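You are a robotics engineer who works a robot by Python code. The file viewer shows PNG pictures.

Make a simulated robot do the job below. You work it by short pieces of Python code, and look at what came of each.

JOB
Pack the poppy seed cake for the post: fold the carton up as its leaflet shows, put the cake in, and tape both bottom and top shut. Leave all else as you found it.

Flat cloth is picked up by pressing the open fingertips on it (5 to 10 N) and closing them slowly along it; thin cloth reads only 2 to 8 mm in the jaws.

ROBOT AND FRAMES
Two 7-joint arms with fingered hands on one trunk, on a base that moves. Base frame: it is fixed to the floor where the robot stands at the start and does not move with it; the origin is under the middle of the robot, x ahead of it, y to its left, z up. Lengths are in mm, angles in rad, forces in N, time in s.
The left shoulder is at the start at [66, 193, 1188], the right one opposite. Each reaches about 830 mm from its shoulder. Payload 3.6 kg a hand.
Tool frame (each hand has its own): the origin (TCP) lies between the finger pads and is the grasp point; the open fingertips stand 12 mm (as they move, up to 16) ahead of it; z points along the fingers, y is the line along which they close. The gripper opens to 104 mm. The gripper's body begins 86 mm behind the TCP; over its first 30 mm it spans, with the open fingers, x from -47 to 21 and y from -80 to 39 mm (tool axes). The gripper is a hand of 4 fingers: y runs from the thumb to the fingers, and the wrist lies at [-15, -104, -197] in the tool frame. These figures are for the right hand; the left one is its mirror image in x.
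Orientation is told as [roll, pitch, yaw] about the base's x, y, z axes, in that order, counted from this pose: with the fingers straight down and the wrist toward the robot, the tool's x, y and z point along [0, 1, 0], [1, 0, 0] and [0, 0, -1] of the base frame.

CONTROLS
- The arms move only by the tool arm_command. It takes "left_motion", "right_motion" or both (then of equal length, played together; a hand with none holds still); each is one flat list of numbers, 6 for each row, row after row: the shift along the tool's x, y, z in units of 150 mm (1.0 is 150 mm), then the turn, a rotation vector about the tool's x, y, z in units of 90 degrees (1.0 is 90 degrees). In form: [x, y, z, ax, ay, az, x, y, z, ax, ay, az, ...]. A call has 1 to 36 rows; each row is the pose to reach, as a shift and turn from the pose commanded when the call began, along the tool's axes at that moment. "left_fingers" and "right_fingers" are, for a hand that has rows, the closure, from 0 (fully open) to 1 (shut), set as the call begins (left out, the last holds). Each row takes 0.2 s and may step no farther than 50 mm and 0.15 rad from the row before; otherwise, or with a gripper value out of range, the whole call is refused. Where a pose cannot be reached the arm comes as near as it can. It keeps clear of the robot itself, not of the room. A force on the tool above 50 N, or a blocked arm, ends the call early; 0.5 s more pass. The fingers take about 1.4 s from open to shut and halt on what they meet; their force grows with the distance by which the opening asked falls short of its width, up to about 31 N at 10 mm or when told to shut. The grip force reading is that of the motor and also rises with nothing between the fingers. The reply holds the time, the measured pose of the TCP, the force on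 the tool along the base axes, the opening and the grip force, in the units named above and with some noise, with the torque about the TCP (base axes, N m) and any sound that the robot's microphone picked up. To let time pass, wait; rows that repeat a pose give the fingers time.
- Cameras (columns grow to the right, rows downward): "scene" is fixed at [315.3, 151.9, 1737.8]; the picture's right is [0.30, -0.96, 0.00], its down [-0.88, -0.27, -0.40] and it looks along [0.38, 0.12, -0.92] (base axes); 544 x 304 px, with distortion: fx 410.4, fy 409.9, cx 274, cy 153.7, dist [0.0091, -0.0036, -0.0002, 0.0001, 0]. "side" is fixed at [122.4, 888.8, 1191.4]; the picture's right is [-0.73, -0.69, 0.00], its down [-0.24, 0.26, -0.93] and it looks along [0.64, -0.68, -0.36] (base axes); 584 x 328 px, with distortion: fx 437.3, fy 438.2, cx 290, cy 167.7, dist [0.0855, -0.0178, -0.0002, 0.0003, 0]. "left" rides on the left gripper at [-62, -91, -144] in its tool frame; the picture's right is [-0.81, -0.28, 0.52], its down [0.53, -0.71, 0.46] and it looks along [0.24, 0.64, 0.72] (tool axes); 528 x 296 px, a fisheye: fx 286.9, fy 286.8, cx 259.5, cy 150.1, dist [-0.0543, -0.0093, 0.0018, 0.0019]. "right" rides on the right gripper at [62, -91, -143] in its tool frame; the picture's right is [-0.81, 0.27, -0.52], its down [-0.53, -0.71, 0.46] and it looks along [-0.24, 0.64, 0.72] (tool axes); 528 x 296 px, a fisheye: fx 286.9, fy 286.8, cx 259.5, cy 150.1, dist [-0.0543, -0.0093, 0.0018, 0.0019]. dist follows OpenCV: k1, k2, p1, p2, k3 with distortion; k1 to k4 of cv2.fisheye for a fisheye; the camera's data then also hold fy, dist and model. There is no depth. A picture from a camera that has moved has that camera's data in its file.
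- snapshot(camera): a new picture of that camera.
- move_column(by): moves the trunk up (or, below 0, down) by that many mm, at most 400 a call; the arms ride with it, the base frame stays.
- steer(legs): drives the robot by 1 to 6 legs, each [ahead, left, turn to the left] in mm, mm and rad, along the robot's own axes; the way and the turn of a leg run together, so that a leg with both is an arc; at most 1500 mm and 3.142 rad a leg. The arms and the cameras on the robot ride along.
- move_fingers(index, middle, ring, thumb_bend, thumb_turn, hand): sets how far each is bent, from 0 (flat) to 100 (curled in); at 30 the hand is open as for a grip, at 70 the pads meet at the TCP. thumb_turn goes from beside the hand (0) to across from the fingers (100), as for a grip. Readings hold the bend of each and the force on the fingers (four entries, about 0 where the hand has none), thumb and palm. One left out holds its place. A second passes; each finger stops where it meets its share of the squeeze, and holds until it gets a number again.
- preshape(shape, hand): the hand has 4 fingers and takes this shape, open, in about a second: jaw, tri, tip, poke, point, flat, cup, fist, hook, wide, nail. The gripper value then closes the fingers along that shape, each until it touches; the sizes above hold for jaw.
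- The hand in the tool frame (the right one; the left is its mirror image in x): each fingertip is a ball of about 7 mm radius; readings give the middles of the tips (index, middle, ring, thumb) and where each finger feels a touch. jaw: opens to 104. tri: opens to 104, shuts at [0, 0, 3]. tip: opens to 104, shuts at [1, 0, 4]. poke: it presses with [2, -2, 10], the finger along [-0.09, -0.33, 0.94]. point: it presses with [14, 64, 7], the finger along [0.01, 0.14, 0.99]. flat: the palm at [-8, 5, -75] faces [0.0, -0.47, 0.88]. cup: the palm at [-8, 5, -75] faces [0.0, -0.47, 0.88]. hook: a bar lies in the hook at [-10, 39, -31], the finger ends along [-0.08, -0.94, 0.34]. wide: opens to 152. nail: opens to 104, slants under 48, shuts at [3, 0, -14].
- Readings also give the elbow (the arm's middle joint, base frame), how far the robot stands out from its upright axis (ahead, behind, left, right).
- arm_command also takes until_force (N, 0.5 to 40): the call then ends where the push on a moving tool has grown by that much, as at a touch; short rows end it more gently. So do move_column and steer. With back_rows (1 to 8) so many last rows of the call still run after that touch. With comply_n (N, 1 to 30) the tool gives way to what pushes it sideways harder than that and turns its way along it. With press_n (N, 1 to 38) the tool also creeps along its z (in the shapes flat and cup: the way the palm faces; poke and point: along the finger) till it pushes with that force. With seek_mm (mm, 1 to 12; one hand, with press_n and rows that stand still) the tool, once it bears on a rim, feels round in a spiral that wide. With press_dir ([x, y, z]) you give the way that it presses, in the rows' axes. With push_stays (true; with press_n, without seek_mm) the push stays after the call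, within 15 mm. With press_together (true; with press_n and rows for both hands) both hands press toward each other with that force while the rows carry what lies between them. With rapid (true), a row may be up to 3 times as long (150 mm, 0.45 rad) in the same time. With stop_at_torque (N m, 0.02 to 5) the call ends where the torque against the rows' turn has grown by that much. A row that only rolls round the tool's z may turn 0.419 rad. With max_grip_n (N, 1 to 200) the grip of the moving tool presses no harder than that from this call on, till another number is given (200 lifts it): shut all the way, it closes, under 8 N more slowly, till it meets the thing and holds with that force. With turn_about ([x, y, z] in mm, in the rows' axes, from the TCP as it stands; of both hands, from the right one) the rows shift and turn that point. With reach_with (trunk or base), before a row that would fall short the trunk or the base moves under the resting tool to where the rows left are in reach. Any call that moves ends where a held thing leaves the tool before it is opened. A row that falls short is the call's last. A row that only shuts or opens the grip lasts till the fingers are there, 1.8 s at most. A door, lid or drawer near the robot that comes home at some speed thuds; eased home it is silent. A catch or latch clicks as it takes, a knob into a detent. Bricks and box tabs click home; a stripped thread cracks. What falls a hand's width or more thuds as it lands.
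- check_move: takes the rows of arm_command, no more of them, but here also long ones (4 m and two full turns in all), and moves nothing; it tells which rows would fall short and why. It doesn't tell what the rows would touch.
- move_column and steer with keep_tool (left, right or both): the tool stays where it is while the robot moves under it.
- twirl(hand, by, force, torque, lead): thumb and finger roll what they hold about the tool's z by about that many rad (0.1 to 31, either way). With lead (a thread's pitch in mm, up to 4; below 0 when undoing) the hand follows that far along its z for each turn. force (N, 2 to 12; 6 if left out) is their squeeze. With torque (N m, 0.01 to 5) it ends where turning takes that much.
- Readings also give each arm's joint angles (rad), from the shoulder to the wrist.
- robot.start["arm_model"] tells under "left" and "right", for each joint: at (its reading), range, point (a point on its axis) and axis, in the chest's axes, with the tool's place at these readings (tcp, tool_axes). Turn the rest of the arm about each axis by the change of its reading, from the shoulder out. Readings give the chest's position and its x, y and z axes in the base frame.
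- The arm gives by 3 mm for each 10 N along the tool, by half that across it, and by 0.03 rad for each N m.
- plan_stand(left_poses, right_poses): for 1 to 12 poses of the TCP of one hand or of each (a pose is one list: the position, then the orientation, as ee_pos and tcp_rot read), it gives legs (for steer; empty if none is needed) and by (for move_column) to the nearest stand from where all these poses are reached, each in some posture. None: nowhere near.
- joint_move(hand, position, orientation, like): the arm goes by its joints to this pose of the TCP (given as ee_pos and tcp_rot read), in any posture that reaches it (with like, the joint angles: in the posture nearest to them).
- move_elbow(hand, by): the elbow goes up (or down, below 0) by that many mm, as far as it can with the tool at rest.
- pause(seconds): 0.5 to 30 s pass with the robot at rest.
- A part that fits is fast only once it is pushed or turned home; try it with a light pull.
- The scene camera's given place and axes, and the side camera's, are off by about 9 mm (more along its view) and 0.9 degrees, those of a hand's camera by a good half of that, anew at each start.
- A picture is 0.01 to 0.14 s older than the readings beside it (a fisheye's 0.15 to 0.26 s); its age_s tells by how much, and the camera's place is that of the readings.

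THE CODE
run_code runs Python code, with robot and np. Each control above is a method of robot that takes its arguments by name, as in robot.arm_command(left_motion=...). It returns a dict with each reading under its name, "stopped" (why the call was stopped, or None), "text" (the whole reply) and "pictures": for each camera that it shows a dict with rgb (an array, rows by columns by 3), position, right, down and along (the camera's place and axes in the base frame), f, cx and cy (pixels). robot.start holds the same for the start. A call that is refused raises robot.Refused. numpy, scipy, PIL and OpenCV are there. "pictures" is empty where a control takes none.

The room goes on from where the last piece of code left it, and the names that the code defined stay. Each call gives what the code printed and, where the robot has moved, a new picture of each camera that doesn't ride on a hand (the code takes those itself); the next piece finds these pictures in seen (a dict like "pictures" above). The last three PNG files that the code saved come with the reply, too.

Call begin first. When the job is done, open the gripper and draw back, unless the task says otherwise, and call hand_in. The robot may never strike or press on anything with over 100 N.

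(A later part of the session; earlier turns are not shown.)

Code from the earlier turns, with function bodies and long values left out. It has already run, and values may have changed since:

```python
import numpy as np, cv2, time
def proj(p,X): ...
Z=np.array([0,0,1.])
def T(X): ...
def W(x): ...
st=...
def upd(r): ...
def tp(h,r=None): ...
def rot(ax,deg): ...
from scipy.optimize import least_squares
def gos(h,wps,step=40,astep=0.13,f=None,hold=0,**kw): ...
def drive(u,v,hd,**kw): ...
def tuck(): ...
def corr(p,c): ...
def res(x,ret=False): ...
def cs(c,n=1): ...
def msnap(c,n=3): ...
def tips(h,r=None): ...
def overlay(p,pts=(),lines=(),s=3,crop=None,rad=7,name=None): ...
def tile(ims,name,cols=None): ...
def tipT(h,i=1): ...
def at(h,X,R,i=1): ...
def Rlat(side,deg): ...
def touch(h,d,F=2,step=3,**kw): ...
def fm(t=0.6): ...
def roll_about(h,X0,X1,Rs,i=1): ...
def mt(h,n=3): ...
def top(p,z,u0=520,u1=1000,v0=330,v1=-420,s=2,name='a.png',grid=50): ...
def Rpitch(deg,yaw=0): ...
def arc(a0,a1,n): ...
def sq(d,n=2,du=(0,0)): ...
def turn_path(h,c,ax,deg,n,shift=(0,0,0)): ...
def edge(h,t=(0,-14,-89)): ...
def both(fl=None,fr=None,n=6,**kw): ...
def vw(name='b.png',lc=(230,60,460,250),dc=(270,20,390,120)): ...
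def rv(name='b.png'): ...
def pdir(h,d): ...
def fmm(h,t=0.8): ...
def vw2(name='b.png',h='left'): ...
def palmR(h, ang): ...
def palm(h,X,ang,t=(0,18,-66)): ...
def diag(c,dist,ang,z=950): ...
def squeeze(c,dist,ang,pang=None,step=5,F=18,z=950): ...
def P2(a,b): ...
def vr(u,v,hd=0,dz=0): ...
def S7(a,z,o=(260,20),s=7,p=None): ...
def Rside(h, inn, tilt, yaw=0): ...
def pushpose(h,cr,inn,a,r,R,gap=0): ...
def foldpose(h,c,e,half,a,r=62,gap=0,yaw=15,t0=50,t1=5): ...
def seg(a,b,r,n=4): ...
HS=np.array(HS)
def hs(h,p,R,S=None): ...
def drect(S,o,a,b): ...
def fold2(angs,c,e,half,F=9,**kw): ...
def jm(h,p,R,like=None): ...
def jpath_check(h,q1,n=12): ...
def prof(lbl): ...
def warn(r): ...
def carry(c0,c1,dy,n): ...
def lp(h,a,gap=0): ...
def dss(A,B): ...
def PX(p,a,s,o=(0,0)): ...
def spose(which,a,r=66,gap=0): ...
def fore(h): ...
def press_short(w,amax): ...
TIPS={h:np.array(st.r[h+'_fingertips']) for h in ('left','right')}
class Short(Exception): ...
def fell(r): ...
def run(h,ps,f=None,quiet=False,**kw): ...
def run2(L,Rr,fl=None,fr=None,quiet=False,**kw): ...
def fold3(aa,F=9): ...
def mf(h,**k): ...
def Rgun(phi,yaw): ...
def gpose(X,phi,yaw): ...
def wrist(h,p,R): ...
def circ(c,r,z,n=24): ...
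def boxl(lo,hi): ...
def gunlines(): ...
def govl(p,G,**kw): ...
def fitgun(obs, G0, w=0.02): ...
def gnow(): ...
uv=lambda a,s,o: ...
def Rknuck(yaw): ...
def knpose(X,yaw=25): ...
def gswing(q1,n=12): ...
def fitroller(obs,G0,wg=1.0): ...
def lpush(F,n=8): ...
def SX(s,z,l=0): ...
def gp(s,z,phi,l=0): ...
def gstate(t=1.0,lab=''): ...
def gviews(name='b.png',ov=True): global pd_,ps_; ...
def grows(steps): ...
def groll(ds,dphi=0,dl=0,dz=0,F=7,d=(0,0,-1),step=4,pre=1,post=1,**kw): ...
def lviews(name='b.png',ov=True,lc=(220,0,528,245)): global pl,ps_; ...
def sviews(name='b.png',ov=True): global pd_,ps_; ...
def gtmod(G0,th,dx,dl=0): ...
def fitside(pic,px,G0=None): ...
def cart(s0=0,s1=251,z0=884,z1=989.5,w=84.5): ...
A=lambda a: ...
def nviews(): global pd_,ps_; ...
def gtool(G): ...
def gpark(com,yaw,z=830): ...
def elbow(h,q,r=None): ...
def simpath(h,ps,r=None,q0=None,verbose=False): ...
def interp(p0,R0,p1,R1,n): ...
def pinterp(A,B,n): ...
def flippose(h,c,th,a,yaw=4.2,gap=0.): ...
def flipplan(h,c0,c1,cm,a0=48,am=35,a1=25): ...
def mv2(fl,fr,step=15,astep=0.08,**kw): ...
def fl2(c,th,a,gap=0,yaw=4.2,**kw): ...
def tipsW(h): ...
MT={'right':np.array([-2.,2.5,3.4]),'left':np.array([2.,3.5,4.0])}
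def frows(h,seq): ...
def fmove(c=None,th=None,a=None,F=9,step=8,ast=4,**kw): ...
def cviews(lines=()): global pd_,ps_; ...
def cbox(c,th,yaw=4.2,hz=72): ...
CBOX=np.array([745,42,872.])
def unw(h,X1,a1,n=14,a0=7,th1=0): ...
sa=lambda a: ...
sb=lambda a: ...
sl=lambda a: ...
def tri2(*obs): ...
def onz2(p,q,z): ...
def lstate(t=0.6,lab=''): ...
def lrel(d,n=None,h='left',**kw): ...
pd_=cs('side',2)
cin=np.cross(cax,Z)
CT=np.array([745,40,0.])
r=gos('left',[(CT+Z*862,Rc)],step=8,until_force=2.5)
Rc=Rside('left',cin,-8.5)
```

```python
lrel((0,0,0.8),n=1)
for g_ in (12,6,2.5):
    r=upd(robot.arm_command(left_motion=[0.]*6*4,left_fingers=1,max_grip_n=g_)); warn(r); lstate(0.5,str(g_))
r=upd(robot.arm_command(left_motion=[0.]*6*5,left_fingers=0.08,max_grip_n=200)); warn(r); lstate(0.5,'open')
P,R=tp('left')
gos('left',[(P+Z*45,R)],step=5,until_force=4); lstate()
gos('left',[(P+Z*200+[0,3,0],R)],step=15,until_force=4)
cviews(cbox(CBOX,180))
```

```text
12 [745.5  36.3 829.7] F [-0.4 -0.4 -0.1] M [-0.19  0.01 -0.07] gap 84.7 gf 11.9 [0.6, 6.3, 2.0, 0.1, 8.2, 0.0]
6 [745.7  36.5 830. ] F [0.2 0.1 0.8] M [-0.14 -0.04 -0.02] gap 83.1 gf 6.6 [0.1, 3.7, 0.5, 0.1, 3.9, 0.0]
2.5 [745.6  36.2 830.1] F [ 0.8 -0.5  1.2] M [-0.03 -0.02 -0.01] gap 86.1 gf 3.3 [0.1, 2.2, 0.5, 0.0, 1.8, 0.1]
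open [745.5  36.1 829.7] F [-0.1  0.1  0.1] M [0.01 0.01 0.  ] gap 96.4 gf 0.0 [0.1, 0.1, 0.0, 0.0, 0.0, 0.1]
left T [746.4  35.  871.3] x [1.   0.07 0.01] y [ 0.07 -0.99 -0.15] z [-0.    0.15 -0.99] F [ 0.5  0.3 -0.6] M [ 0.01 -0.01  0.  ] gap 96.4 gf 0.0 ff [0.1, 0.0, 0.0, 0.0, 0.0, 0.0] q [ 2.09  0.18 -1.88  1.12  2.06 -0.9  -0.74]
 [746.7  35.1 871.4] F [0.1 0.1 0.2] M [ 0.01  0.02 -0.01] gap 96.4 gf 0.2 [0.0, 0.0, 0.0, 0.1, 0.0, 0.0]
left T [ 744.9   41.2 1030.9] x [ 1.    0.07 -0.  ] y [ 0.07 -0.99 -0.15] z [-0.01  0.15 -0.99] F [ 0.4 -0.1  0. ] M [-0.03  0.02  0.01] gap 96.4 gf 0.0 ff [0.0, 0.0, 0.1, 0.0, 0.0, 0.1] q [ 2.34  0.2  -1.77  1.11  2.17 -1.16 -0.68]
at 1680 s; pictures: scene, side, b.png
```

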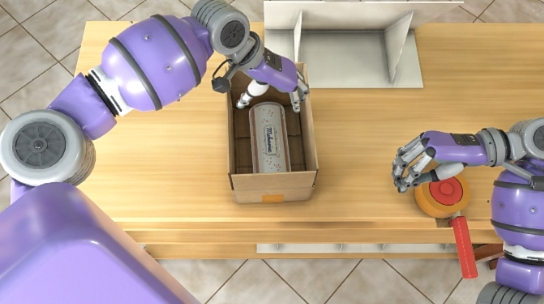

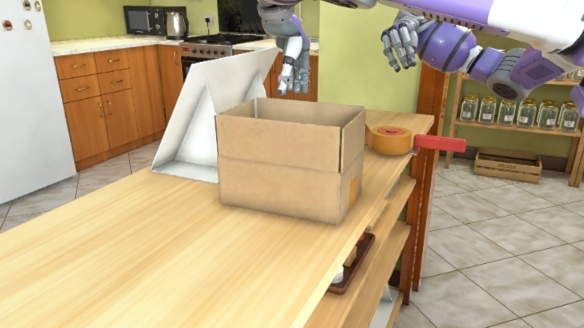

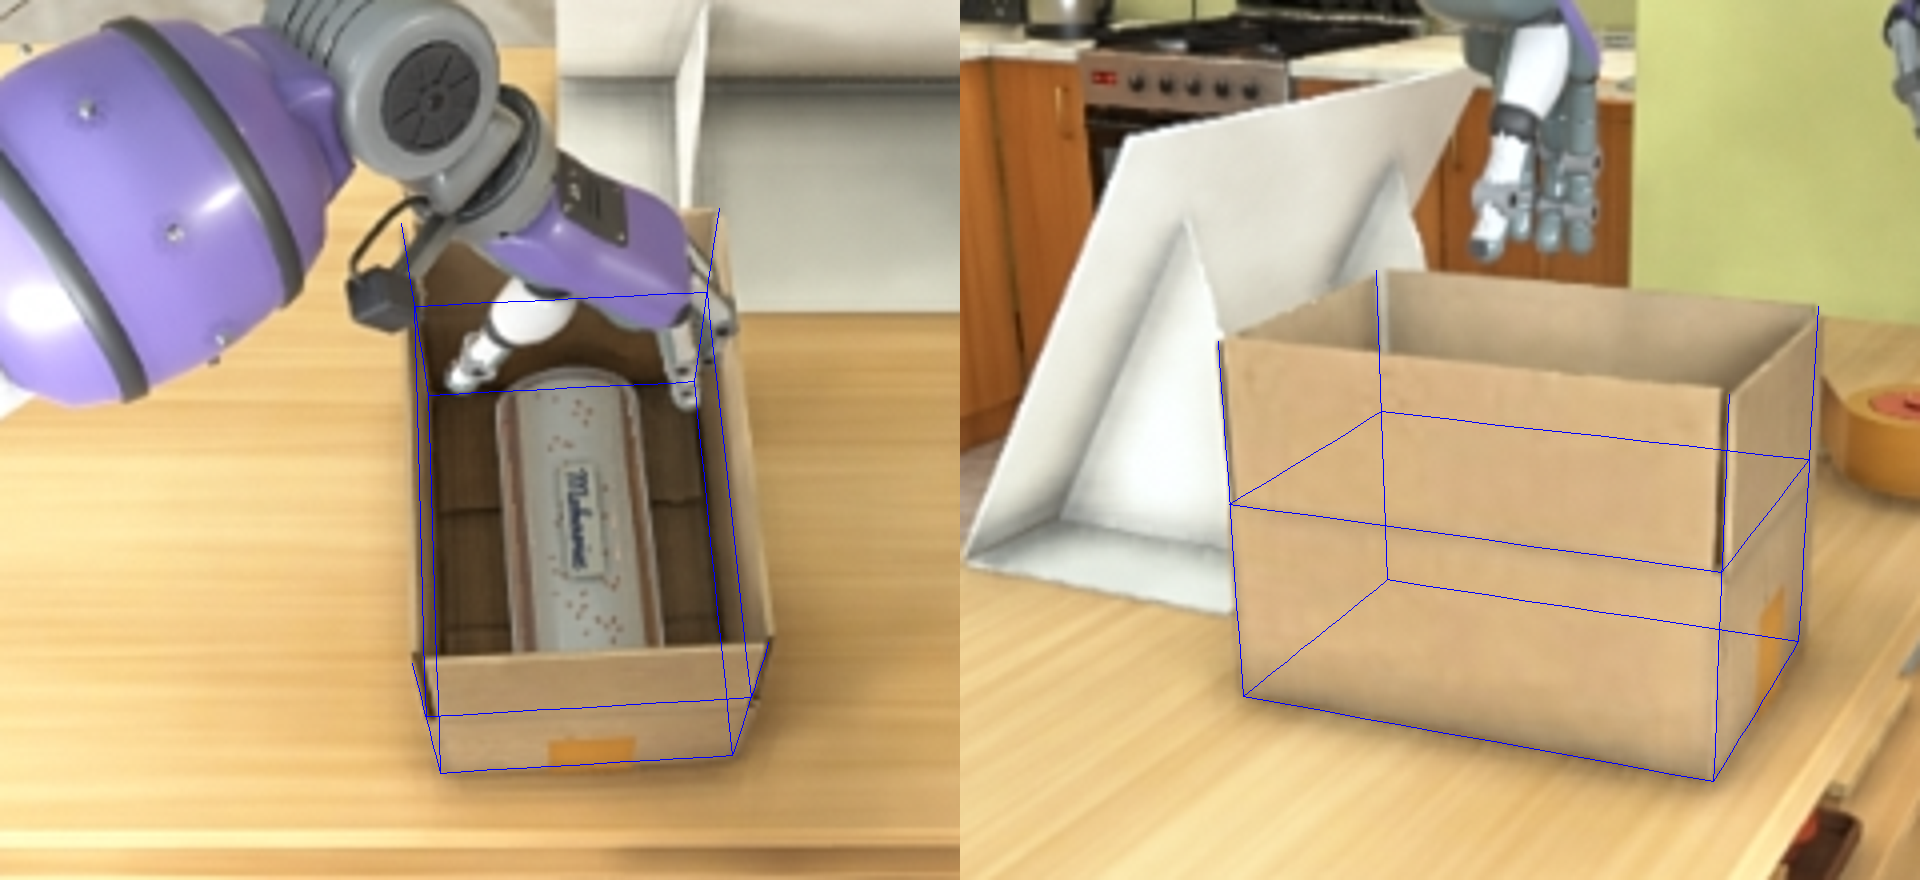

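```python
P,R=tp('left')
gos('left',[(P+[-60,230,20],R)],step=30,f=1)
upd(robot.move_elbow(hand='left',by=-150)); print(T(st.r['left_elbow']))
for h in ('left','right'): TIPS[h]=np.array(st.r[h+'_fingertips']); print(TIPS[h])
yawC=3.7; el=rot(Z,yawC)@[1.,0,0]; e_=rot(Z,yawC)@[0,1.,0]; cc=np.array([746,40,905.])
def flaprect(w,a):
    s={'near':1,'far':-1,'left':-1,'right':1}[w]; a_=np.radians(a)
    if w in ('near','far'): inn=s*el; hinge=cc-inn*124.5; wd=e_*163
    else: inn=s*e_; hinge=cc-inn*84.5; wd=el*251
    return hinge-wd/2,wd,82*(inn*np.sin(a_)+Z*np.cos(a_))
def shortpose(w,a,R,r=62,gap=0,h='right',lat=0):
    s=1 if w=='near' else -1; inn=s*el; p,_=pushpose(h,cc-inn*124.5+e_*lat,inn,a,r,R,0)
    n=inn*np.cos(np.radians(a))-Z*np.sin(np.radians(a)); fr=flaprect(w,a); Sx_=np.delete(HS,25,0)
    p=p-n*40
    for it in range(60):
        d=drect(hs(h,p,R,Sx_),*fr)-1.5-gap
        if d<0.3: break
        p=p+n*d*0.9
    return p,R
rr=vr(215,60,0,0)
for w,Rf in (('near',lambda a:Rpitch(25-17*np.clip(a/90,0,1),10)),('far',lambda a:Rpitch(-12,10))):
    ps=[shortpose(w,a,Rf(a),gap=g_) for a,g_ in [(0,15),(0,0),(20,0),(45,0),(70,0),(90,0),(105,0),(120,0)]]
    o=simpath('right',ps,r=rr)
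    for (p,R),(e,q,el_) in zip(ps,o):
        S_=hs('right',p,R,np.delete(HS,25,0))
        print(w,p.round(),'L %.0f R %.0f other %.0f'%(drect(S_,*flaprect('left',0)),drect(S_,*flaprect('right',0)),drect(S_,*flaprect('far' if w=='near' else 'near',0 if w=='near' else 88))),round(e,1),q.round(2),el_.round())
```

```text
left T [ 685.9  270.8 1049.9] x [ 1.    0.07 -0.  ] y [ 0.07 -0.99 -0.15] z [-0.01  0.15 -0.99] F [-1.1  0.8 -0.1] M [ 0.01 -0.01  0.02] gap 48.7 gf 0.1 ff [0.0, 0.0, 0.0, 0.1, 0.0, 0.0] q [ 2.45  0.88 -1.8   1.6   2.18 -1.29 -0.84]
[ 494.099  463.276 1086.7  ]
[[-5.8  3.5  3.9]
 [10.   1.8  3.3]
 [27.3  2.8  0. ]
 [ 0.8 -0.7  0.7]]
[[  7.7  -1.5   1.9]
 [ -8.6   2.5   3.5]
 [-27.9   4.2   0.1]
 [  0.2   3.8  -1. ]]
near [571.  35. 966.] L 65 R 62 other 262 59.4 [ 0.79 -0.04 -1.02  2.49 -0.72 -1.99  0.42] [388. -92. 864.]
near [592.  37. 966.] L 61 R 58 other 241 48.7 [ 0.89  0.05 -0.95  2.49 -0.51 -1.99  0.52] [ 418. -121.  874.]
near [619.  39. 970.] L 61 R 56 other 211 27.4 [ 0.87  0.01 -0.73  2.49 -0.32 -1.95  0.39] [ 417. -113.  874.]
near [650.  41. 960.] L 59 R 56 other 178 0.0 [ 0.85  0.04 -0.61  2.48 -0.18 -1.89  0.37] [ 413. -124.  872.]
near [671.  42. 940.] L 59 R 51 other 154 0.0 [ 0.87  0.03 -0.56  2.36 -0.12 -1.86  0.36] [ 421. -121.  875.]
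near [681.  43. 920.] L 53 R 45 other 143 0.0 [ 0.87  0.02 -0.54  2.27 -0.08 -1.85  0.35] [ 421. -120.  876.]
near [684.  43. 905.] L 52 R 42 other 140 0.0 [ 0.84  0.04 -0.54  2.25 -0.09 -1.79  0.36] [ 413. -125.  872.]
near [683.  43. 890.] L 52 R 39 other 140 0.0 [ 0.8   0.05 -0.55  2.24 -0.09 -1.74  0.37] [ 402. -130.  867.]
far [910.  57. 969.] L 73 R 72 other 198 0.0 [ 1.96 -0.02 -1.05  0.63  0.91 -1.37  0.39] [ 597.  -98. 1138.]
far [894.  56. 969.] L 69 R 64 other 183 0.0 [ 1.92  0.06 -1.05  0.82  0.9  -1.43  0.47] [ 597. -121. 1125.]
far [866.  55. 971.] L 63 R 56 other 158 0.0 [ 1.87  0.15 -1.05  1.07  0.89 -1.52  0.59] [ 595. -150. 1109.]
far [838.  53. 962.] L 59 R 56 other 128 0.0 [ 1.81  0.22 -1.06  1.27  0.89 -1.57  0.68] [ 589. -173. 1092.]
far [815.  51. 941.] L 52 R 50 other 99 0.0 [ 1.75  0.27 -1.07  1.4   0.86 -1.58  0.75] [ 581. -189. 1073.]
far [806.  51. 920.] L 50 R 47 other 84 0.0 [ 1.7   0.3  -1.09  1.45  0.84 -1.57  0.78] [ 576. -195. 1060.]
far [803.  51. 905.] L 50 R 46 other 75 0.0 [ 1.68  0.3  -1.1   1.46  0.82 -1.54  0.79] [ 573. -197. 1052.]
far [803.  51. 892.] L 50 R 44 other 68 0.0 [ 1.66  0.3  -1.11  1.46  0.81 -1.52  0.79] [ 570. -197. 1046.]
at 1684 s; pictures: scene, side
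```

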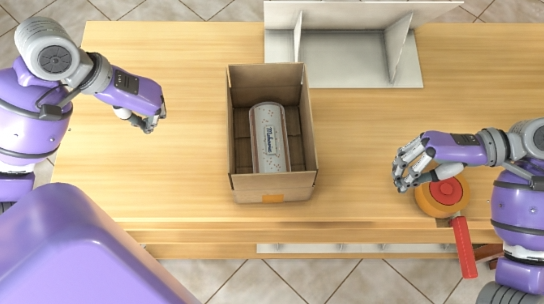

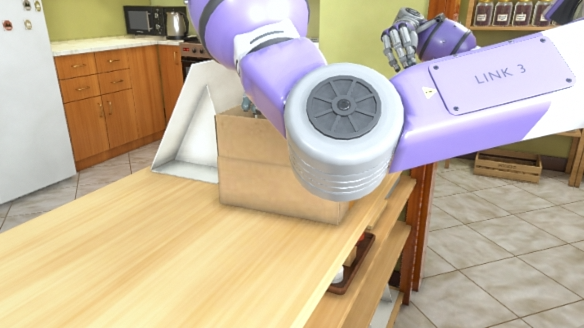

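```python
P,R=tp('left'); gos('left',[(P+[-60,130,30],R)],step=30,quiet=True)
drive(200,110,0.0)
MT['right']=np.array([-10.,36,-20])
cp=np.array([746,40,885.])
pp=lambda d,z=0,g=0: flippose('right',cp+e_*d+Z*z,0,55,yawC,g)
o=simpath('right',[pp(0,120,40),pp(0,0,15),pp(130)],verbose=True)
gos('right',[pp(0,120,45)],step=25,astep=0.1)
gos('right',[pp(0,0,18)],step=12,until_force=3)
print(T(st.r['right_elbow']), fore('right').round())
```

```text
base (array([195.05 , 113.996]), -0.0027000000000000357) None
0.0 [ 1.42  0.64 -0.33  0.99  1.97 -1.82 -1.38] [ 493. -257. 1020.]
0.0 [ 1.31  0.54 -0.39  0.79  1.89 -1.74 -1.67] [ 490. -228.  985.]
0.0 [ 1.18  0.39 -0.44  1.16  1.81 -1.46 -1.42] [ 477. -185.  942.]
right T [ 745.3 -115.3  967. ] x [-1.   -0.07 -0.  ] y [-0.06  0.82  0.57] z [-0.04  0.57 -0.82] F [-0.  -0.1 -0.4] M [-0.03 -0.04  0.  ] gap 0.0 gf 31.4 ff [0.0, 0.1, 0.0, 0.1, 0.0, 0.1] q [ 1.43  0.64 -0.33  0.96  1.97 -1.83 -1.4 ]
right T [743.6 -87.3 850. ] x [-1.   -0.06 -0.  ] y [-0.05  0.82  0.57] z [-0.03  0.57 -0.82] F [ 0.1 -0.7  0.3] M [-0.   -0.01 -0.01] gap 0.0 gf 31.4 ff [0.1, 0.1, 0.0, 0.0, 0.0, 0.0] q [ 1.31  0.53 -0.36  0.78  1.87 -1.75 -1.67]
[ 486.065 -226.604  987.8  ] [[ 770. -284.  952.   52.]
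 [ 713. -273.  959.   55.]
 [ 671. -264.  964.   68.]
 [ 628. -256.  970.   68.]
 [ 585. -247.  975.   55.]
 [ 543. -238.  981.   48.]
 [ 486. -227.  988.   60.]]
at 1694 s; pictures: scene, side
```

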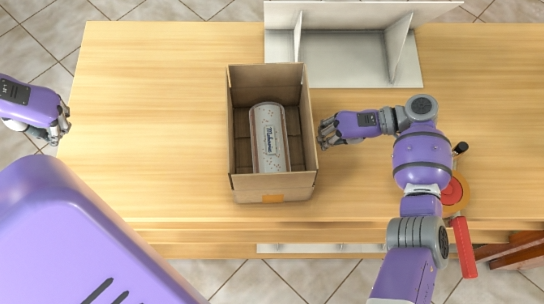

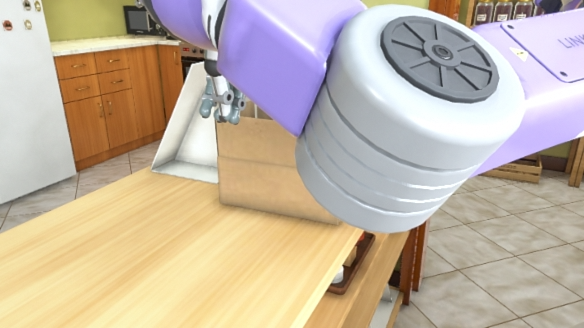

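```python
gos('right',[pp(65)],step=5,until_force=10); print(fmm('right'))
ps_=cs('scene',2); overlay(ps_,lines=cbox(CBOX+e_*65,180,yawC),s=5,crop=(150,40,400,220),name='a.png');None
```

```text
right T [740.4  -4.9 847.8] x [-1.   -0.07  0.  ] y [-0.06  0.81  0.58] z [-0.04  0.58 -0.82] F [ 0.6 -3.1  0. ] M [ 0.02  0.04 -0.04] gap 0.0 gf 30.9 ff [0.0, 3.0, 0.1, 0.1, 0.0, 0.1] q [ 1.22  0.46 -0.4   1.02  1.86 -1.58 -1.52]
  > right_touch: [-, [-8.4, 25.2, -2.6], -, -]
(array([ 0.5, -3.6,  0.1]), array([ 0.06,  0.  , -0.02]), [0.0, 2.8, 0.1, 0.0, 0.1, 0.1])
at 1698 s; pictures: scene, side, a.png
```

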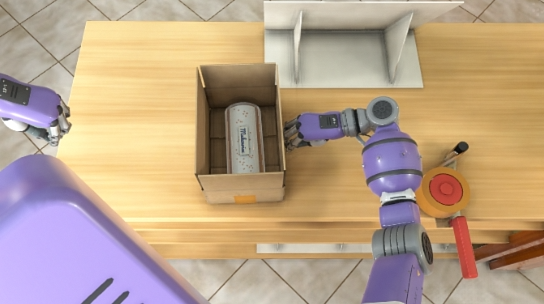

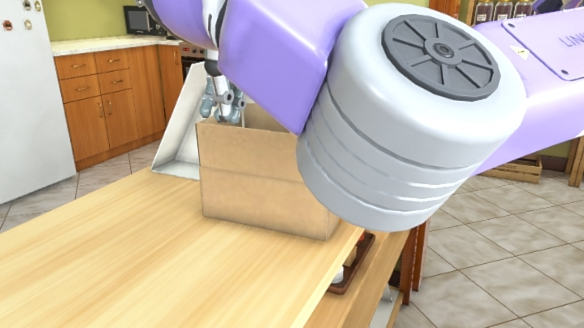

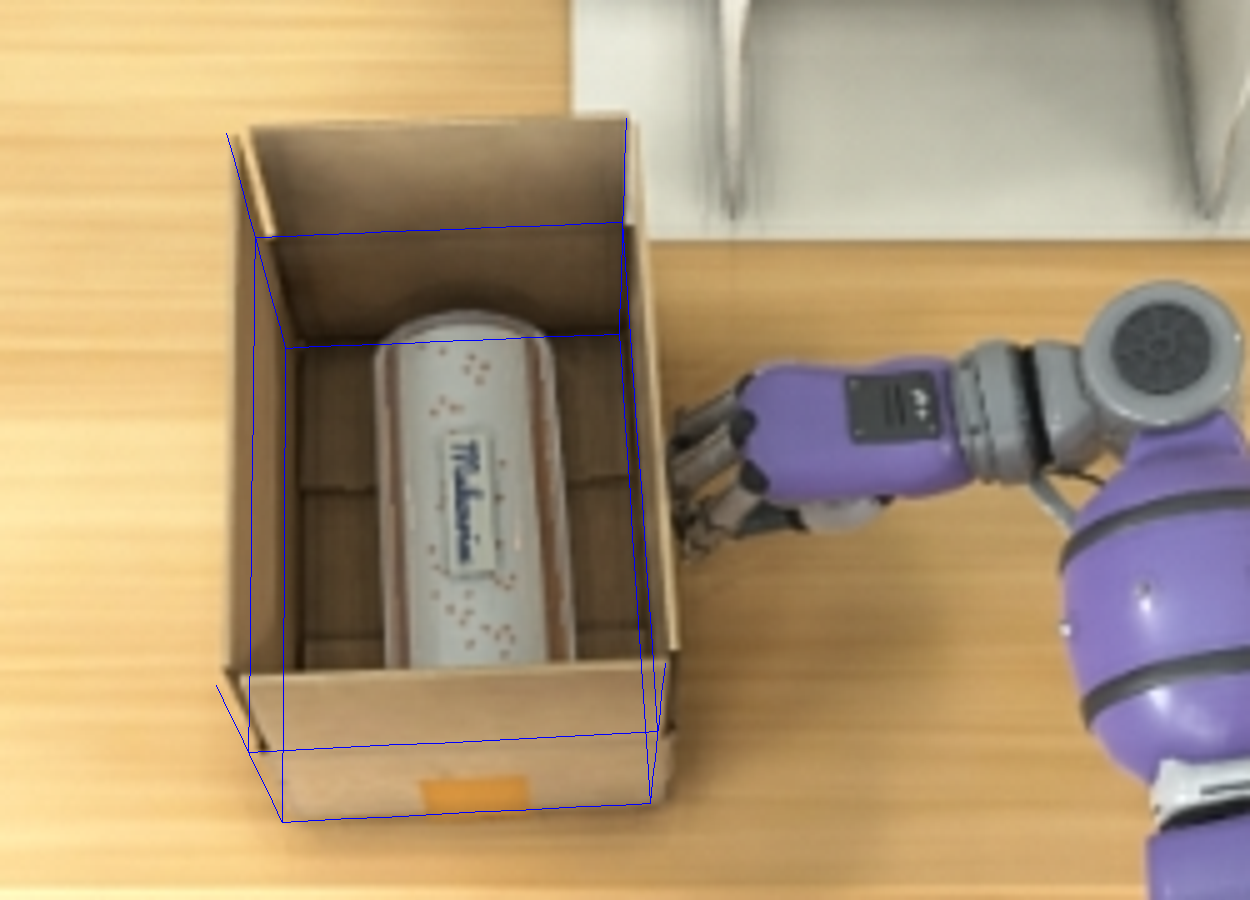

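```python
gos('right',[pp(135)],step=5,until_force=10)
gos('right',[pp(135,0,8),pp(135,40,25),pp(135,190,40)],step=15)
ps_=cs('scene',3); CBOX=CBOX+e_*131; overlay(ps_,lines=cbox(CBOX,180,yawC),s=6.5,crop=(140,50,310,215),name='a.png'); print(CBOX)
```

```text
right T [734.5  63.1 846.3] x [-1.   -0.07  0.  ] y [-0.05  0.82  0.57] z [-0.04  0.57 -0.82] F [ 0.1 -2.2 -1. ] M [ 0.03  0.01 -0.03] gap 0.0 gf 31.1 ff [0.0, 2.7, 0.0, 0.0, 0.1, 0.1] q [ 1.18  0.37 -0.44  1.16  1.79 -1.46 -1.41]
  > right_touch: [-, [-8.1, 25.1, -2.1], -, -]
right T [ 736.4   24.6 1038.9] x [-1.   -0.06  0.  ] y [-0.05  0.82  0.57] z [-0.03  0.57 -0.82] F [ 0.4 -0.2 -0.2] M [ 0.01 -0.   -0.03] gap 0.0 gf 31.1 ff [0.1, 0.0, 0.1, 0.0, 0.1, 0.1] q [ 1.42  0.5  -0.37  1.39  1.92 -1.57 -0.99]
[736.546 172.727 872.   ]
at 1705 s; pictures: scene, side, a.png
```

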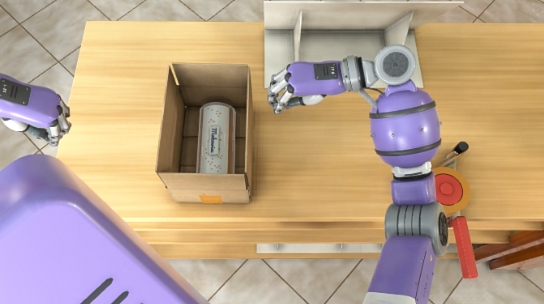

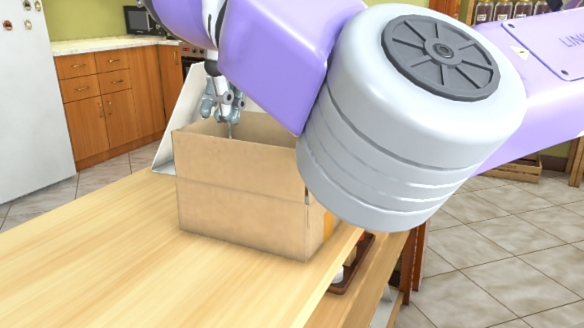

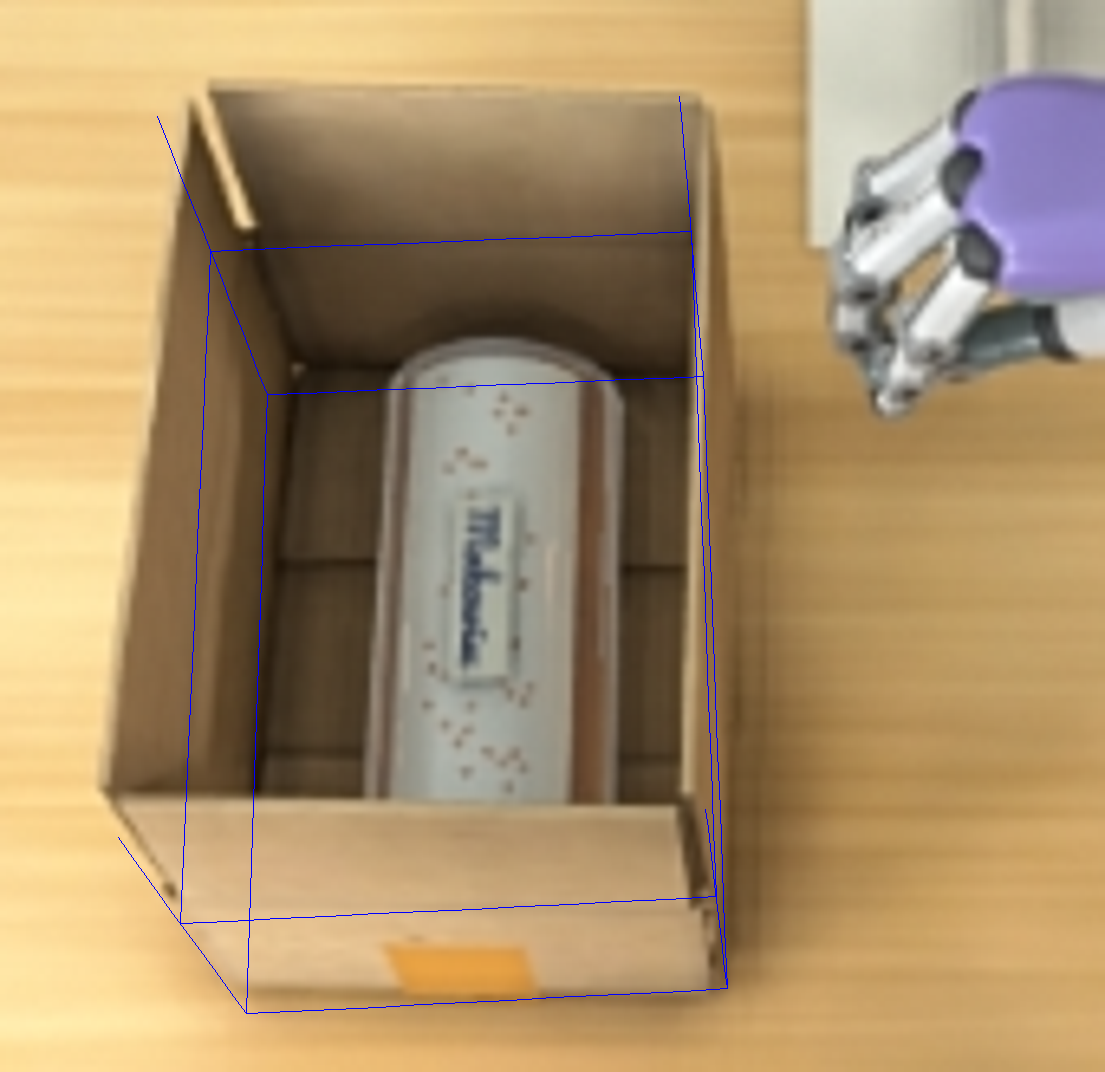

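```python
sa=lambda a:np.array(uv(a,6.5,(140,50)))
obs=[((125,85,905),(246,228)),((125,-85,905),(702,238)),((-125,85,905),(170,898)),((-125,-85,905),(708,908)),((-125,85,800),(232,985)),((-125,-85,800),(714,995))]
def fb(x): return np.concatenate([proj(ps_,W(np.r_[x[:2],0]+rot(Z,x[2])@np.array(g_,float)))[0]-sa(q_) for g_,q_ in obs])
s_=least_squares(fb,[740,170,0]); print(s_.x,s_.fun.round(1))
yawC=s_.x[2]; el=rot(Z,yawC)@[1.,0,0]; e_=rot(Z,yawC)@[0,1.,0]; cc=np.r_[s_.x[:2],905.]; CBOX=np.r_[s_.x[:2],872.]
rr=vr(215,230,0,0)
for w,Rf in (('far',lambda a:Rpitch(-8,10)),):
    ps=[shortpose(w,a,Rf(a),gap=g_) for a,g_ in [(0,12),(0,0),(20,0),(45,0),(70,0),(90,0),(105,0),(120,0)]]
    ps=[(ps[0][0]+Z*60,ps[0][1])]+ps
    o=simpath('right',ps,r=rr)
    for (p,R),(e,q,el_) in zip(ps,o):
        S_=hs('right',p,R,np.delete(HS,25,0))
        print(w,p.round(),'L %.0f R %.0f other %.0f'%(drect(S_,*flaprect('left',0)),drect(S_,*flaprect('right',0)),drect(S_,*flaprect('near',0))),round(e,1),q.round(2),el_.round())
```

```text
[739.781 170.544   0.478] [-1.   0.7  2.2 -0.2 -0.1  0.1 -1.3 -1.1  0.6  1.  -0.2 -0.4]
far [ 903.  179. 1029.] L 83 R 81 other 261 0.0 [ 1.93  0.16 -0.87  0.97  0.8  -1.56  0.42] [ 603.   11. 1128.]
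far [903. 179. 969.] L 74 R 73 other 237 0.0 [ 1.82  0.18 -0.9   1.02  0.77 -1.47  0.44] [ 597.    4. 1093.]
far [890. 179. 969.] L 69 R 66 other 226 0.0 [ 1.79  0.22 -0.9   1.13  0.77 -1.51  0.49] [ 594.   -7. 1084.]
far [861. 178. 971.] L 62 R 57 other 205 0.0 [ 1.74  0.28 -0.89  1.32  0.77 -1.59  0.57] [ 587.  -26. 1071.]
far [833. 178. 962.] L 56 R 57 other 176 0.0 [ 1.68  0.33 -0.89  1.48  0.76 -1.64  0.65] [ 578.  -42. 1055.]
far [810. 178. 941.] L 51 R 53 other 149 0.0 [ 1.61  0.37 -0.9   1.6   0.75 -1.65  0.7 ] [ 567.  -55. 1037.]
far [799. 178. 919.] L 48 R 48 other 129 0.0 [ 1.56  0.39 -0.92  1.65  0.72 -1.63  0.73] [ 559.  -61. 1023.]
far [797. 178. 905.] L 48 R 46 other 116 0.0 [ 1.53  0.4  -0.93  1.66  0.7  -1.6   0.74] [ 554.  -63. 1016.]
far [797. 178. 890.] L 48 R 43 other 105 0.0 [ 1.51  0.4  -0.94  1.65  0.68 -1.57  0.73] [ 551.  -63. 1010.]
at 1705 s; pictures: none, as the robot has not moved
```

```python
drive(212,228,0.0)
Rf=Rpitch(-8,10); p0=shortpose('far',0,Rf,gap=13)
gos('right',[(p0[0]+Z*70+[-60,0,0],Rf),(p0[0]+Z*60,Rf)],step=25,astep=0.1)
r=upd(robot.move_elbow(hand='right',by=70)); warn(r); print(T(r['right_elbow']))
gos('right',[p0],step=8,until_force=2.5)
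def fviews(name='b.png',ov=()):
    global ps_,pd_
    ps_=cs('scene',2); pd_=cs('side',2)
    tile([overlay(ps_,lines=ov,s=4.6,crop=(120,30,320,220)),overlay(pd_,lines=ov,s=4.6,crop=(150,80,350,280))],name)
fviews()
```

```text
base (array([215.101, 225.967]), -0.0027000000000000357) None
right T [ 904.9  178.9 1028.9] x [-0.18  0.98  0.  ] y [ 0.97  0.17 -0.14] z [-0.14 -0.02 -0.99] F [ 0.6 -0.7 -0.3] M [0.01 0.01 0.  ] gap 0.0 gf 30.8 ff [0.0, 0.0, 0.1, 0.0, 0.1, 0.1] q [ 1.95  0.14 -0.89  0.92  0.82 -1.53  0.4 ]
[ 596.572   -9.554 1200.4  ]
right T [903.6 179.4 969.9] x [-0.18  0.98 -0.01] y [ 0.97  0.17 -0.14] z [-0.14 -0.03 -0.99] F [-0.1  0.3  0.6] M [0.03 0.01 0.02] gap 0.0 gf 31.0 ff [0.0, 0.0, 0.0, 0.1, 0.1, 0.0] q [ 2.11  0.26 -1.58  0.97  1.32 -1.17  0.6 ]
at 1716 s; pictures: scene, side, b.png
```

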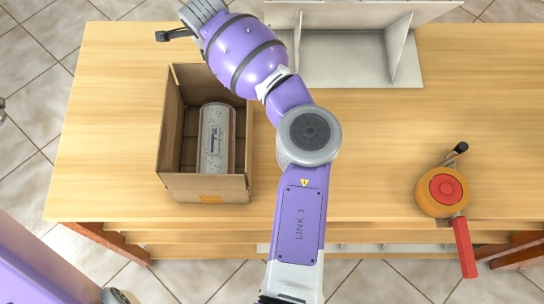

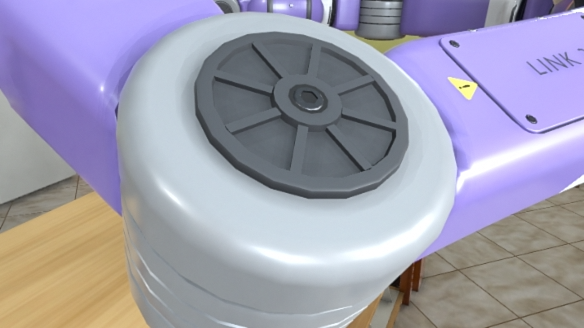

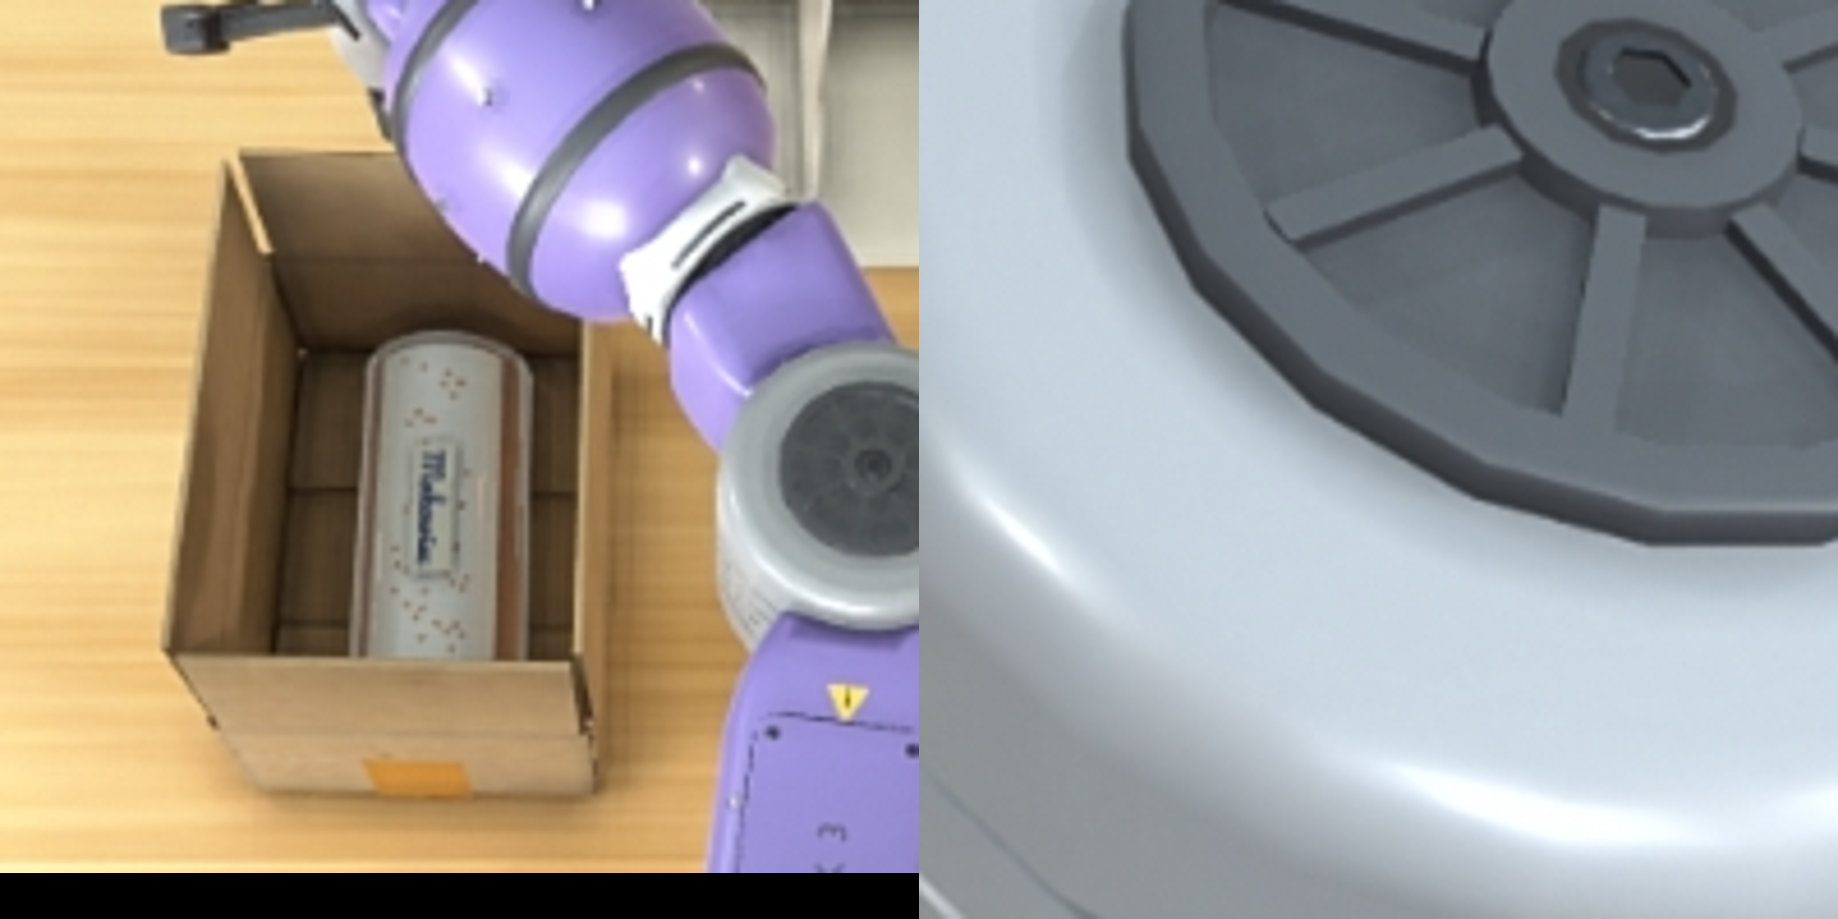

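```python
P,R=tp('left'); print(P,T(st.r['left_elbow']))
Rl_=flippose('left',CBOX,30,55)[1]
gos('left',[(np.array([600,400,1040.]),Rl_)],step=25,astep=0.1)
r=upd(robot.move_elbow(hand='left',by=-200)); warn(r); print(T(r['left_elbow']))
gos('right',[shortpose('far',a,Rf) for a in (0,10,20,30)],step=5,until_force=5); print(fmm('right'))
fviews()
```

```text
[ 663.252  532.418 1078.1  ] [ 443.906  689.687 1133.3  ]
left T [ 601.   399.9 1041.8] x [ 0.86  0.06 -0.5 ] y [ 0.35 -0.79  0.5 ] z [-0.37 -0.6  -0.71] F [-0.6  0.6 -0.4] M [ 0.    0.01 -0.04] gap 0.0 gf 31.6 ff [0.2, 0.1, 0.0, 0.1, 0.0, 0.1] q [ 1.18  1.22 -0.62  1.85  2.57 -1.25 -0.75]
  !! left hand out of reach, approached as far as the arm can: row 1
[434.826 573.593 929.2  ]
right T [851.1 178.5 968.6] x [-0.17  0.99  0.  ] y [ 0.98  0.17 -0.14] z [-0.14 -0.02 -0.99] F [ 3.6 -0.2  2.6] M [ 0.03  0.01 -0.05] gap 0.0 gf 31.0 ff [0.0, 0.1, 0.0, 0.1, 0.0, 0.0] q [ 2.15  0.42 -1.62  1.36  1.27 -1.21  0.84]
(array([ 3.9, -1. ,  0.8]), array([-0.01,  0.01, -0.01]), [0.0, 0.0, 0.0, 0.1, 0.0, 0.1])
at 1726 s; pictures: scene, side, b.png
```

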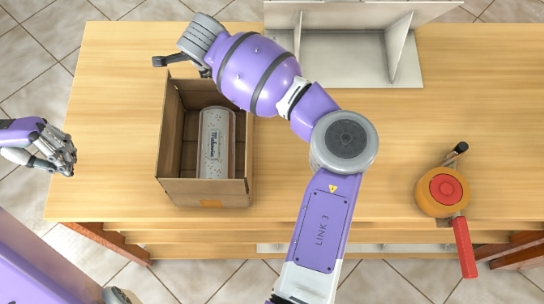

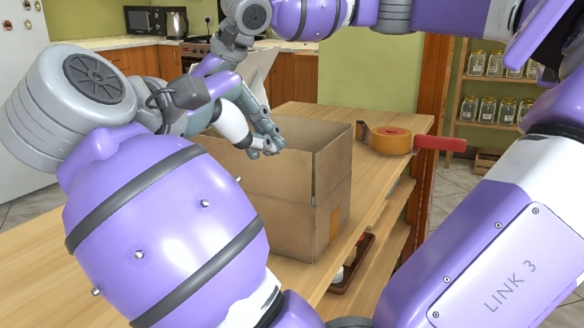

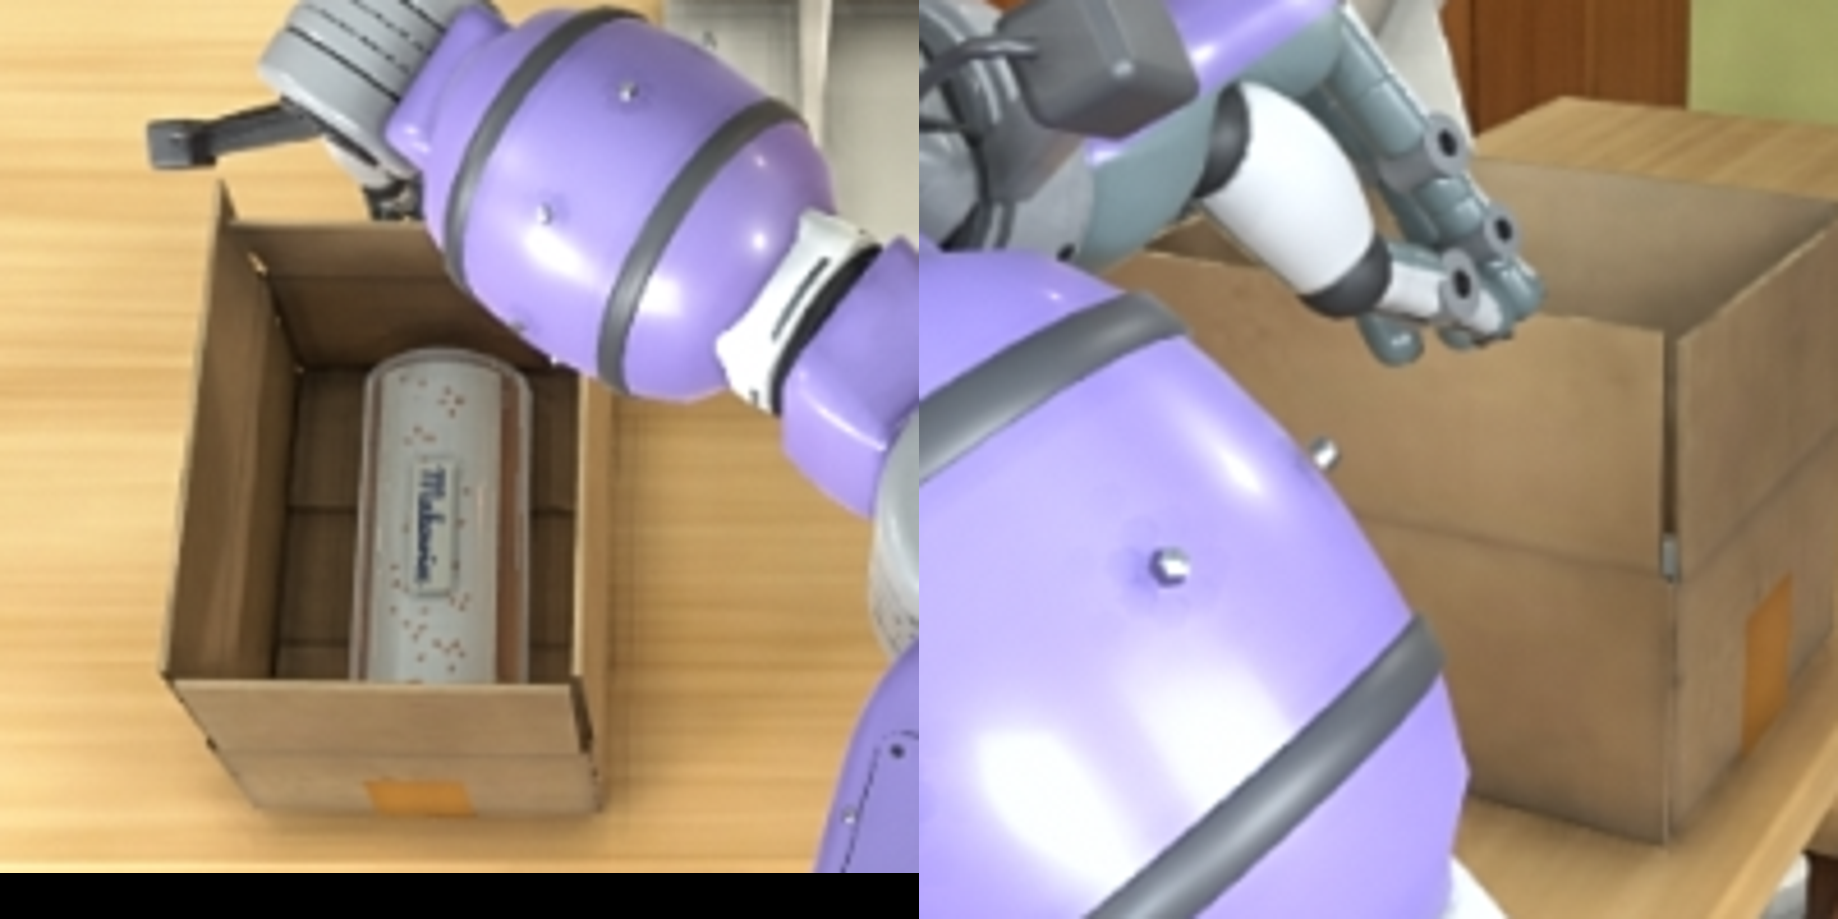

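```python
cc=np.array([728.5,170.5,905.])
TIPS['left']=np.array(st.r['left_fingertips'])
Rn=lambda a: Rpitch(22-14*np.clip(a/90,0,1),-45)
ps=[shortpose('near',a,Rn(a),gap=g_,h='left') for a,g_ in [(0,25),(0,0),(20,0),(45,0),(70,0),(90,0),(105,0),(120,0)]]
o=simpath('left',pinterp(tp('left'),ps[0],5)+ps[1:])[4:]
for a,(p,R),(e,q,el_) in zip((0,0,20,45,70,90,105,120),ps,o):
    S_=hs('left',p,R,np.delete(HS,25,0)); pr_,Rr_=shortpose('far',min(max(a,20),55),Rf); S2=hs('right',pr_,Rr_)
    dd=(np.linalg.norm(S_[:,None,:3]-S2[None,:,:3],axis=2)-S_[:,None,3]-S2[None,:,3]).min()
    print(a,p.round(),'L %.0f R %.0f hands %.0f'%(drect(S_,*flaprect('left',0)),drect(S_,*flaprect('right',0)),dd),round(e,1),q.round(2),el_.round())
```

```text
0 [534. 166. 966.] L 77 R 71 hands 188 49.3 [ 1.15  0.2  -0.95  2.49  0.41 -1.75  0.58] [488. 460. 918.]
0 [562. 166. 966.] L 67 R 55 hands 162 31.6 [ 1.05  0.22 -0.84  2.49  0.39 -1.67  0.45] [464. 469. 902.]
20 [589. 166. 968.] L 57 R 49 hands 136 8.1 [ 1.05  0.24 -0.79  2.49  0.41 -1.67  0.44] [465. 475. 904.]
45 [617. 167. 959.] L 43 R 46 hands 91 0.0 [ 1.08  0.24 -0.77  2.41  0.46 -1.65  0.41] [473. 476. 910.]
70 [643. 167. 941.] L 42 R 44 hands 72 0.0 [ 1.11  0.24 -0.76  2.28  0.5  -1.63  0.36] [481. 474. 916.]
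90 [663. 167. 920.] L 29 R 43 hands 50 0.0 [ 1.13  0.23 -0.76  2.16  0.52 -1.59  0.31] [485. 473. 918.]
105 [667. 167. 905.] L 15 R 43 hands 50 0.0 [ 1.1   0.24 -0.77  2.14  0.51 -1.54  0.3 ] [478. 477. 913.]
120 [665. 167. 889.] L 1 R 43 hands 57 0.0 [ 1.07  0.26 -0.79  2.13  0.48 -1.5   0.29] [469. 480. 907.]
at 1726 s; pictures: none, as the robot has not moved
```

```python
for yw,pt in ((-70,5),(-80,10),(-90,5)):
    Rn=lambda a: rot([0,1,0],-12)@Rpitch(pt,yw)
    ps=[shortpose('near',a,Rn(a),gap=g_,h='left') for a,g_ in [(0,20),(0,0),(20,0),(45,0),(55,0)]]
    o=simpath('left',pinterp(tp('left'),ps[0],5)+ps[1:])[4:]
    for a,(p,R),(e,q,el_) in zip((0,0,20,45,55),ps,o):
        S_=hs('left',p,R,np.delete(HS,25,0)); pr_,Rr_=shortpose('far',min(max(a,20),55),Rf); S2=hs('right',pr_,Rr_)
        dd=(np.linalg.norm(S_[:,None,:3]-S2[None,:,:3],axis=2)-S_[:,None,3]-S2[None,:,3]).min()
        print(yw,a,p.round(),'L %.0f R %.0f hands %.0f'%(drect(S_,*flaprect('left',0)),drect(S_,*flaprect('right',0)),dd),round(e,1),q.round(2),el_.round())
```

```text
-70 0 [541. 169. 961.] L 81 R 58 hands 186 12.8 [ 1.2   0.26 -0.86  2.49  0.73 -1.75  0.2 ] [500. 478. 933.]
-70 0 [562. 169. 961.] L 65 R 50 hands 168 0.2 [ 1.19  0.29 -0.84  2.49  0.71 -1.69  0.16] [495. 490. 932.]
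-70 20 [587. 169. 962.] L 47 R 42 hands 148 0.0 [ 1.2   0.3  -0.81  2.42  0.75 -1.65  0.11] [499. 494. 937.]
-70 45 [612. 169. 953.] L 35 R 39 hands 102 0.0 [ 1.2   0.32 -0.79  2.33  0.76 -1.58  0.03] [498. 499. 938.]
-70 55 [623. 170. 948.] L 33 R 39 hands 84 0.0 [ 1.2   0.32 -0.79  2.29  0.77 -1.55  0.  ] [497. 501. 937.]
-80 0 [546. 170. 961.] L 69 R 56 hands 185 4.5 [ 1.04  0.24 -0.68  2.49  0.84 -1.69 -0.13] [463. 477. 903.]
-80 0 [566. 171. 961.] L 52 R 49 hands 167 0.0 [ 1.04  0.25 -0.66  2.45  0.85 -1.66 -0.17] [465. 481. 905.]
-80 20 [587. 171. 961.] L 38 R 46 hands 148 0.0 [ 1.07  0.25 -0.63  2.38  0.88 -1.63 -0.21] [472. 481. 910.]
-80 45 [612. 171. 952.] L 27 R 42 hands 98 0.0 [ 1.08  0.26 -0.62  2.29  0.89 -1.58 -0.29] [473. 484. 912.]
-80 55 [623. 171. 947.] L 26 R 42 hands 79 0.0 [ 1.08  0.26 -0.61  2.25  0.9  -1.55 -0.32] [473. 485. 912.]
-90 0 [546. 171. 961.] L 64 R 52 hands 177 0.0 [ 1.12  0.19 -0.69  2.42  0.95 -1.8  -0.22] [484. 462. 916.]
-90 0 [566. 172. 961.] L 49 R 44 hands 157 0.0 [ 1.14  0.2  -0.66  2.36  0.97 -1.78 -0.27] [489. 464. 920.]
-90 20 [587. 172. 961.] L 37 R 42 hands 136 0.0 [ 1.16  0.2  -0.64  2.28  0.99 -1.75 -0.32] [495. 465. 925.]
-90 45 [612. 172. 952.] L 29 R 42 hands 85 0.0 [ 1.16  0.21 -0.63  2.19  0.99 -1.71 -0.4 ] [496. 468. 927.]
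-90 55 [623. 172. 947.] L 28 R 42 hands 65 0.0 [ 1.16  0.21 -0.63  2.16  0.99 -1.68 -0.43] [496. 469. 927.]
at 1726 s; pictures: none, as the robot has not moved
```

```python
Rn=rot([0,1,0],-12)@Rpitch(4,-87)
p0=shortpose('near',0,Rn,gap=18,h='left')
gos('left',[(p0[0]+[0,120,60],Rn),(p0[0]+[0,0,20],Rn),p0],step=20,astep=0.1)
gos('left',[shortpose('near',a,Rn,h='left') for a in (0,12,25)],step=5,until_force=6); print(fmm('left'),fmm('right'))
AL=(30,35,40,45,50,55); AR=(34,38,42,46,50,55)
run2([shortpose('near',a,Rn,h='left') for a in AL],[shortpose('far',a,Rf) for a in AR],until_force=6); print(fmm('left'),fmm('right'))
fviews()
```

```text
left T [ 551.   296.3 1021.1] x [0.98 0.06 0.17] y [ 0.05 -0.99  0.1 ] z [ 0.18 -0.09 -0.98] F [-0.6 -0.6  0.6] M [-0.01  0.03  0.  ] gap 0.0 gf 30.6 ff [0.0, 0.0, 0.0, 0.1, 0.0, 0.1] q [ 1.22  0.63 -0.32  2.51  1.52 -1.7  -0.16]
  > left hand out of reach, approached as far as the arm can: row 10 (row 10: joint 4 at its end (1 is at the shoulder); short by 7.0 mm and 0.052 rad)
Traceback (most recent call last):
  File "code272", line 3, in <module>
    gos('left',[(p0[0]+[0,120,60],Rn),(p0[0]+[0,0,20],Rn),p0],step=20,astep=0.1)
    ~~~^^^^^^^^^^^^^^^^^^^^^^^^^^^^^^^^^^^^^^^^^^^^^^^^^^^^^^^^^^^^^^^^^^^^^^^^^
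  File "code140", line 7, in run
    if fell(r): raise Short('move fell short')
                ^^^^^^^^^^^^^^^^^^^^^^^^^^^^^^
Short: move fell short
at 1731 s; pictures: scene, side
```

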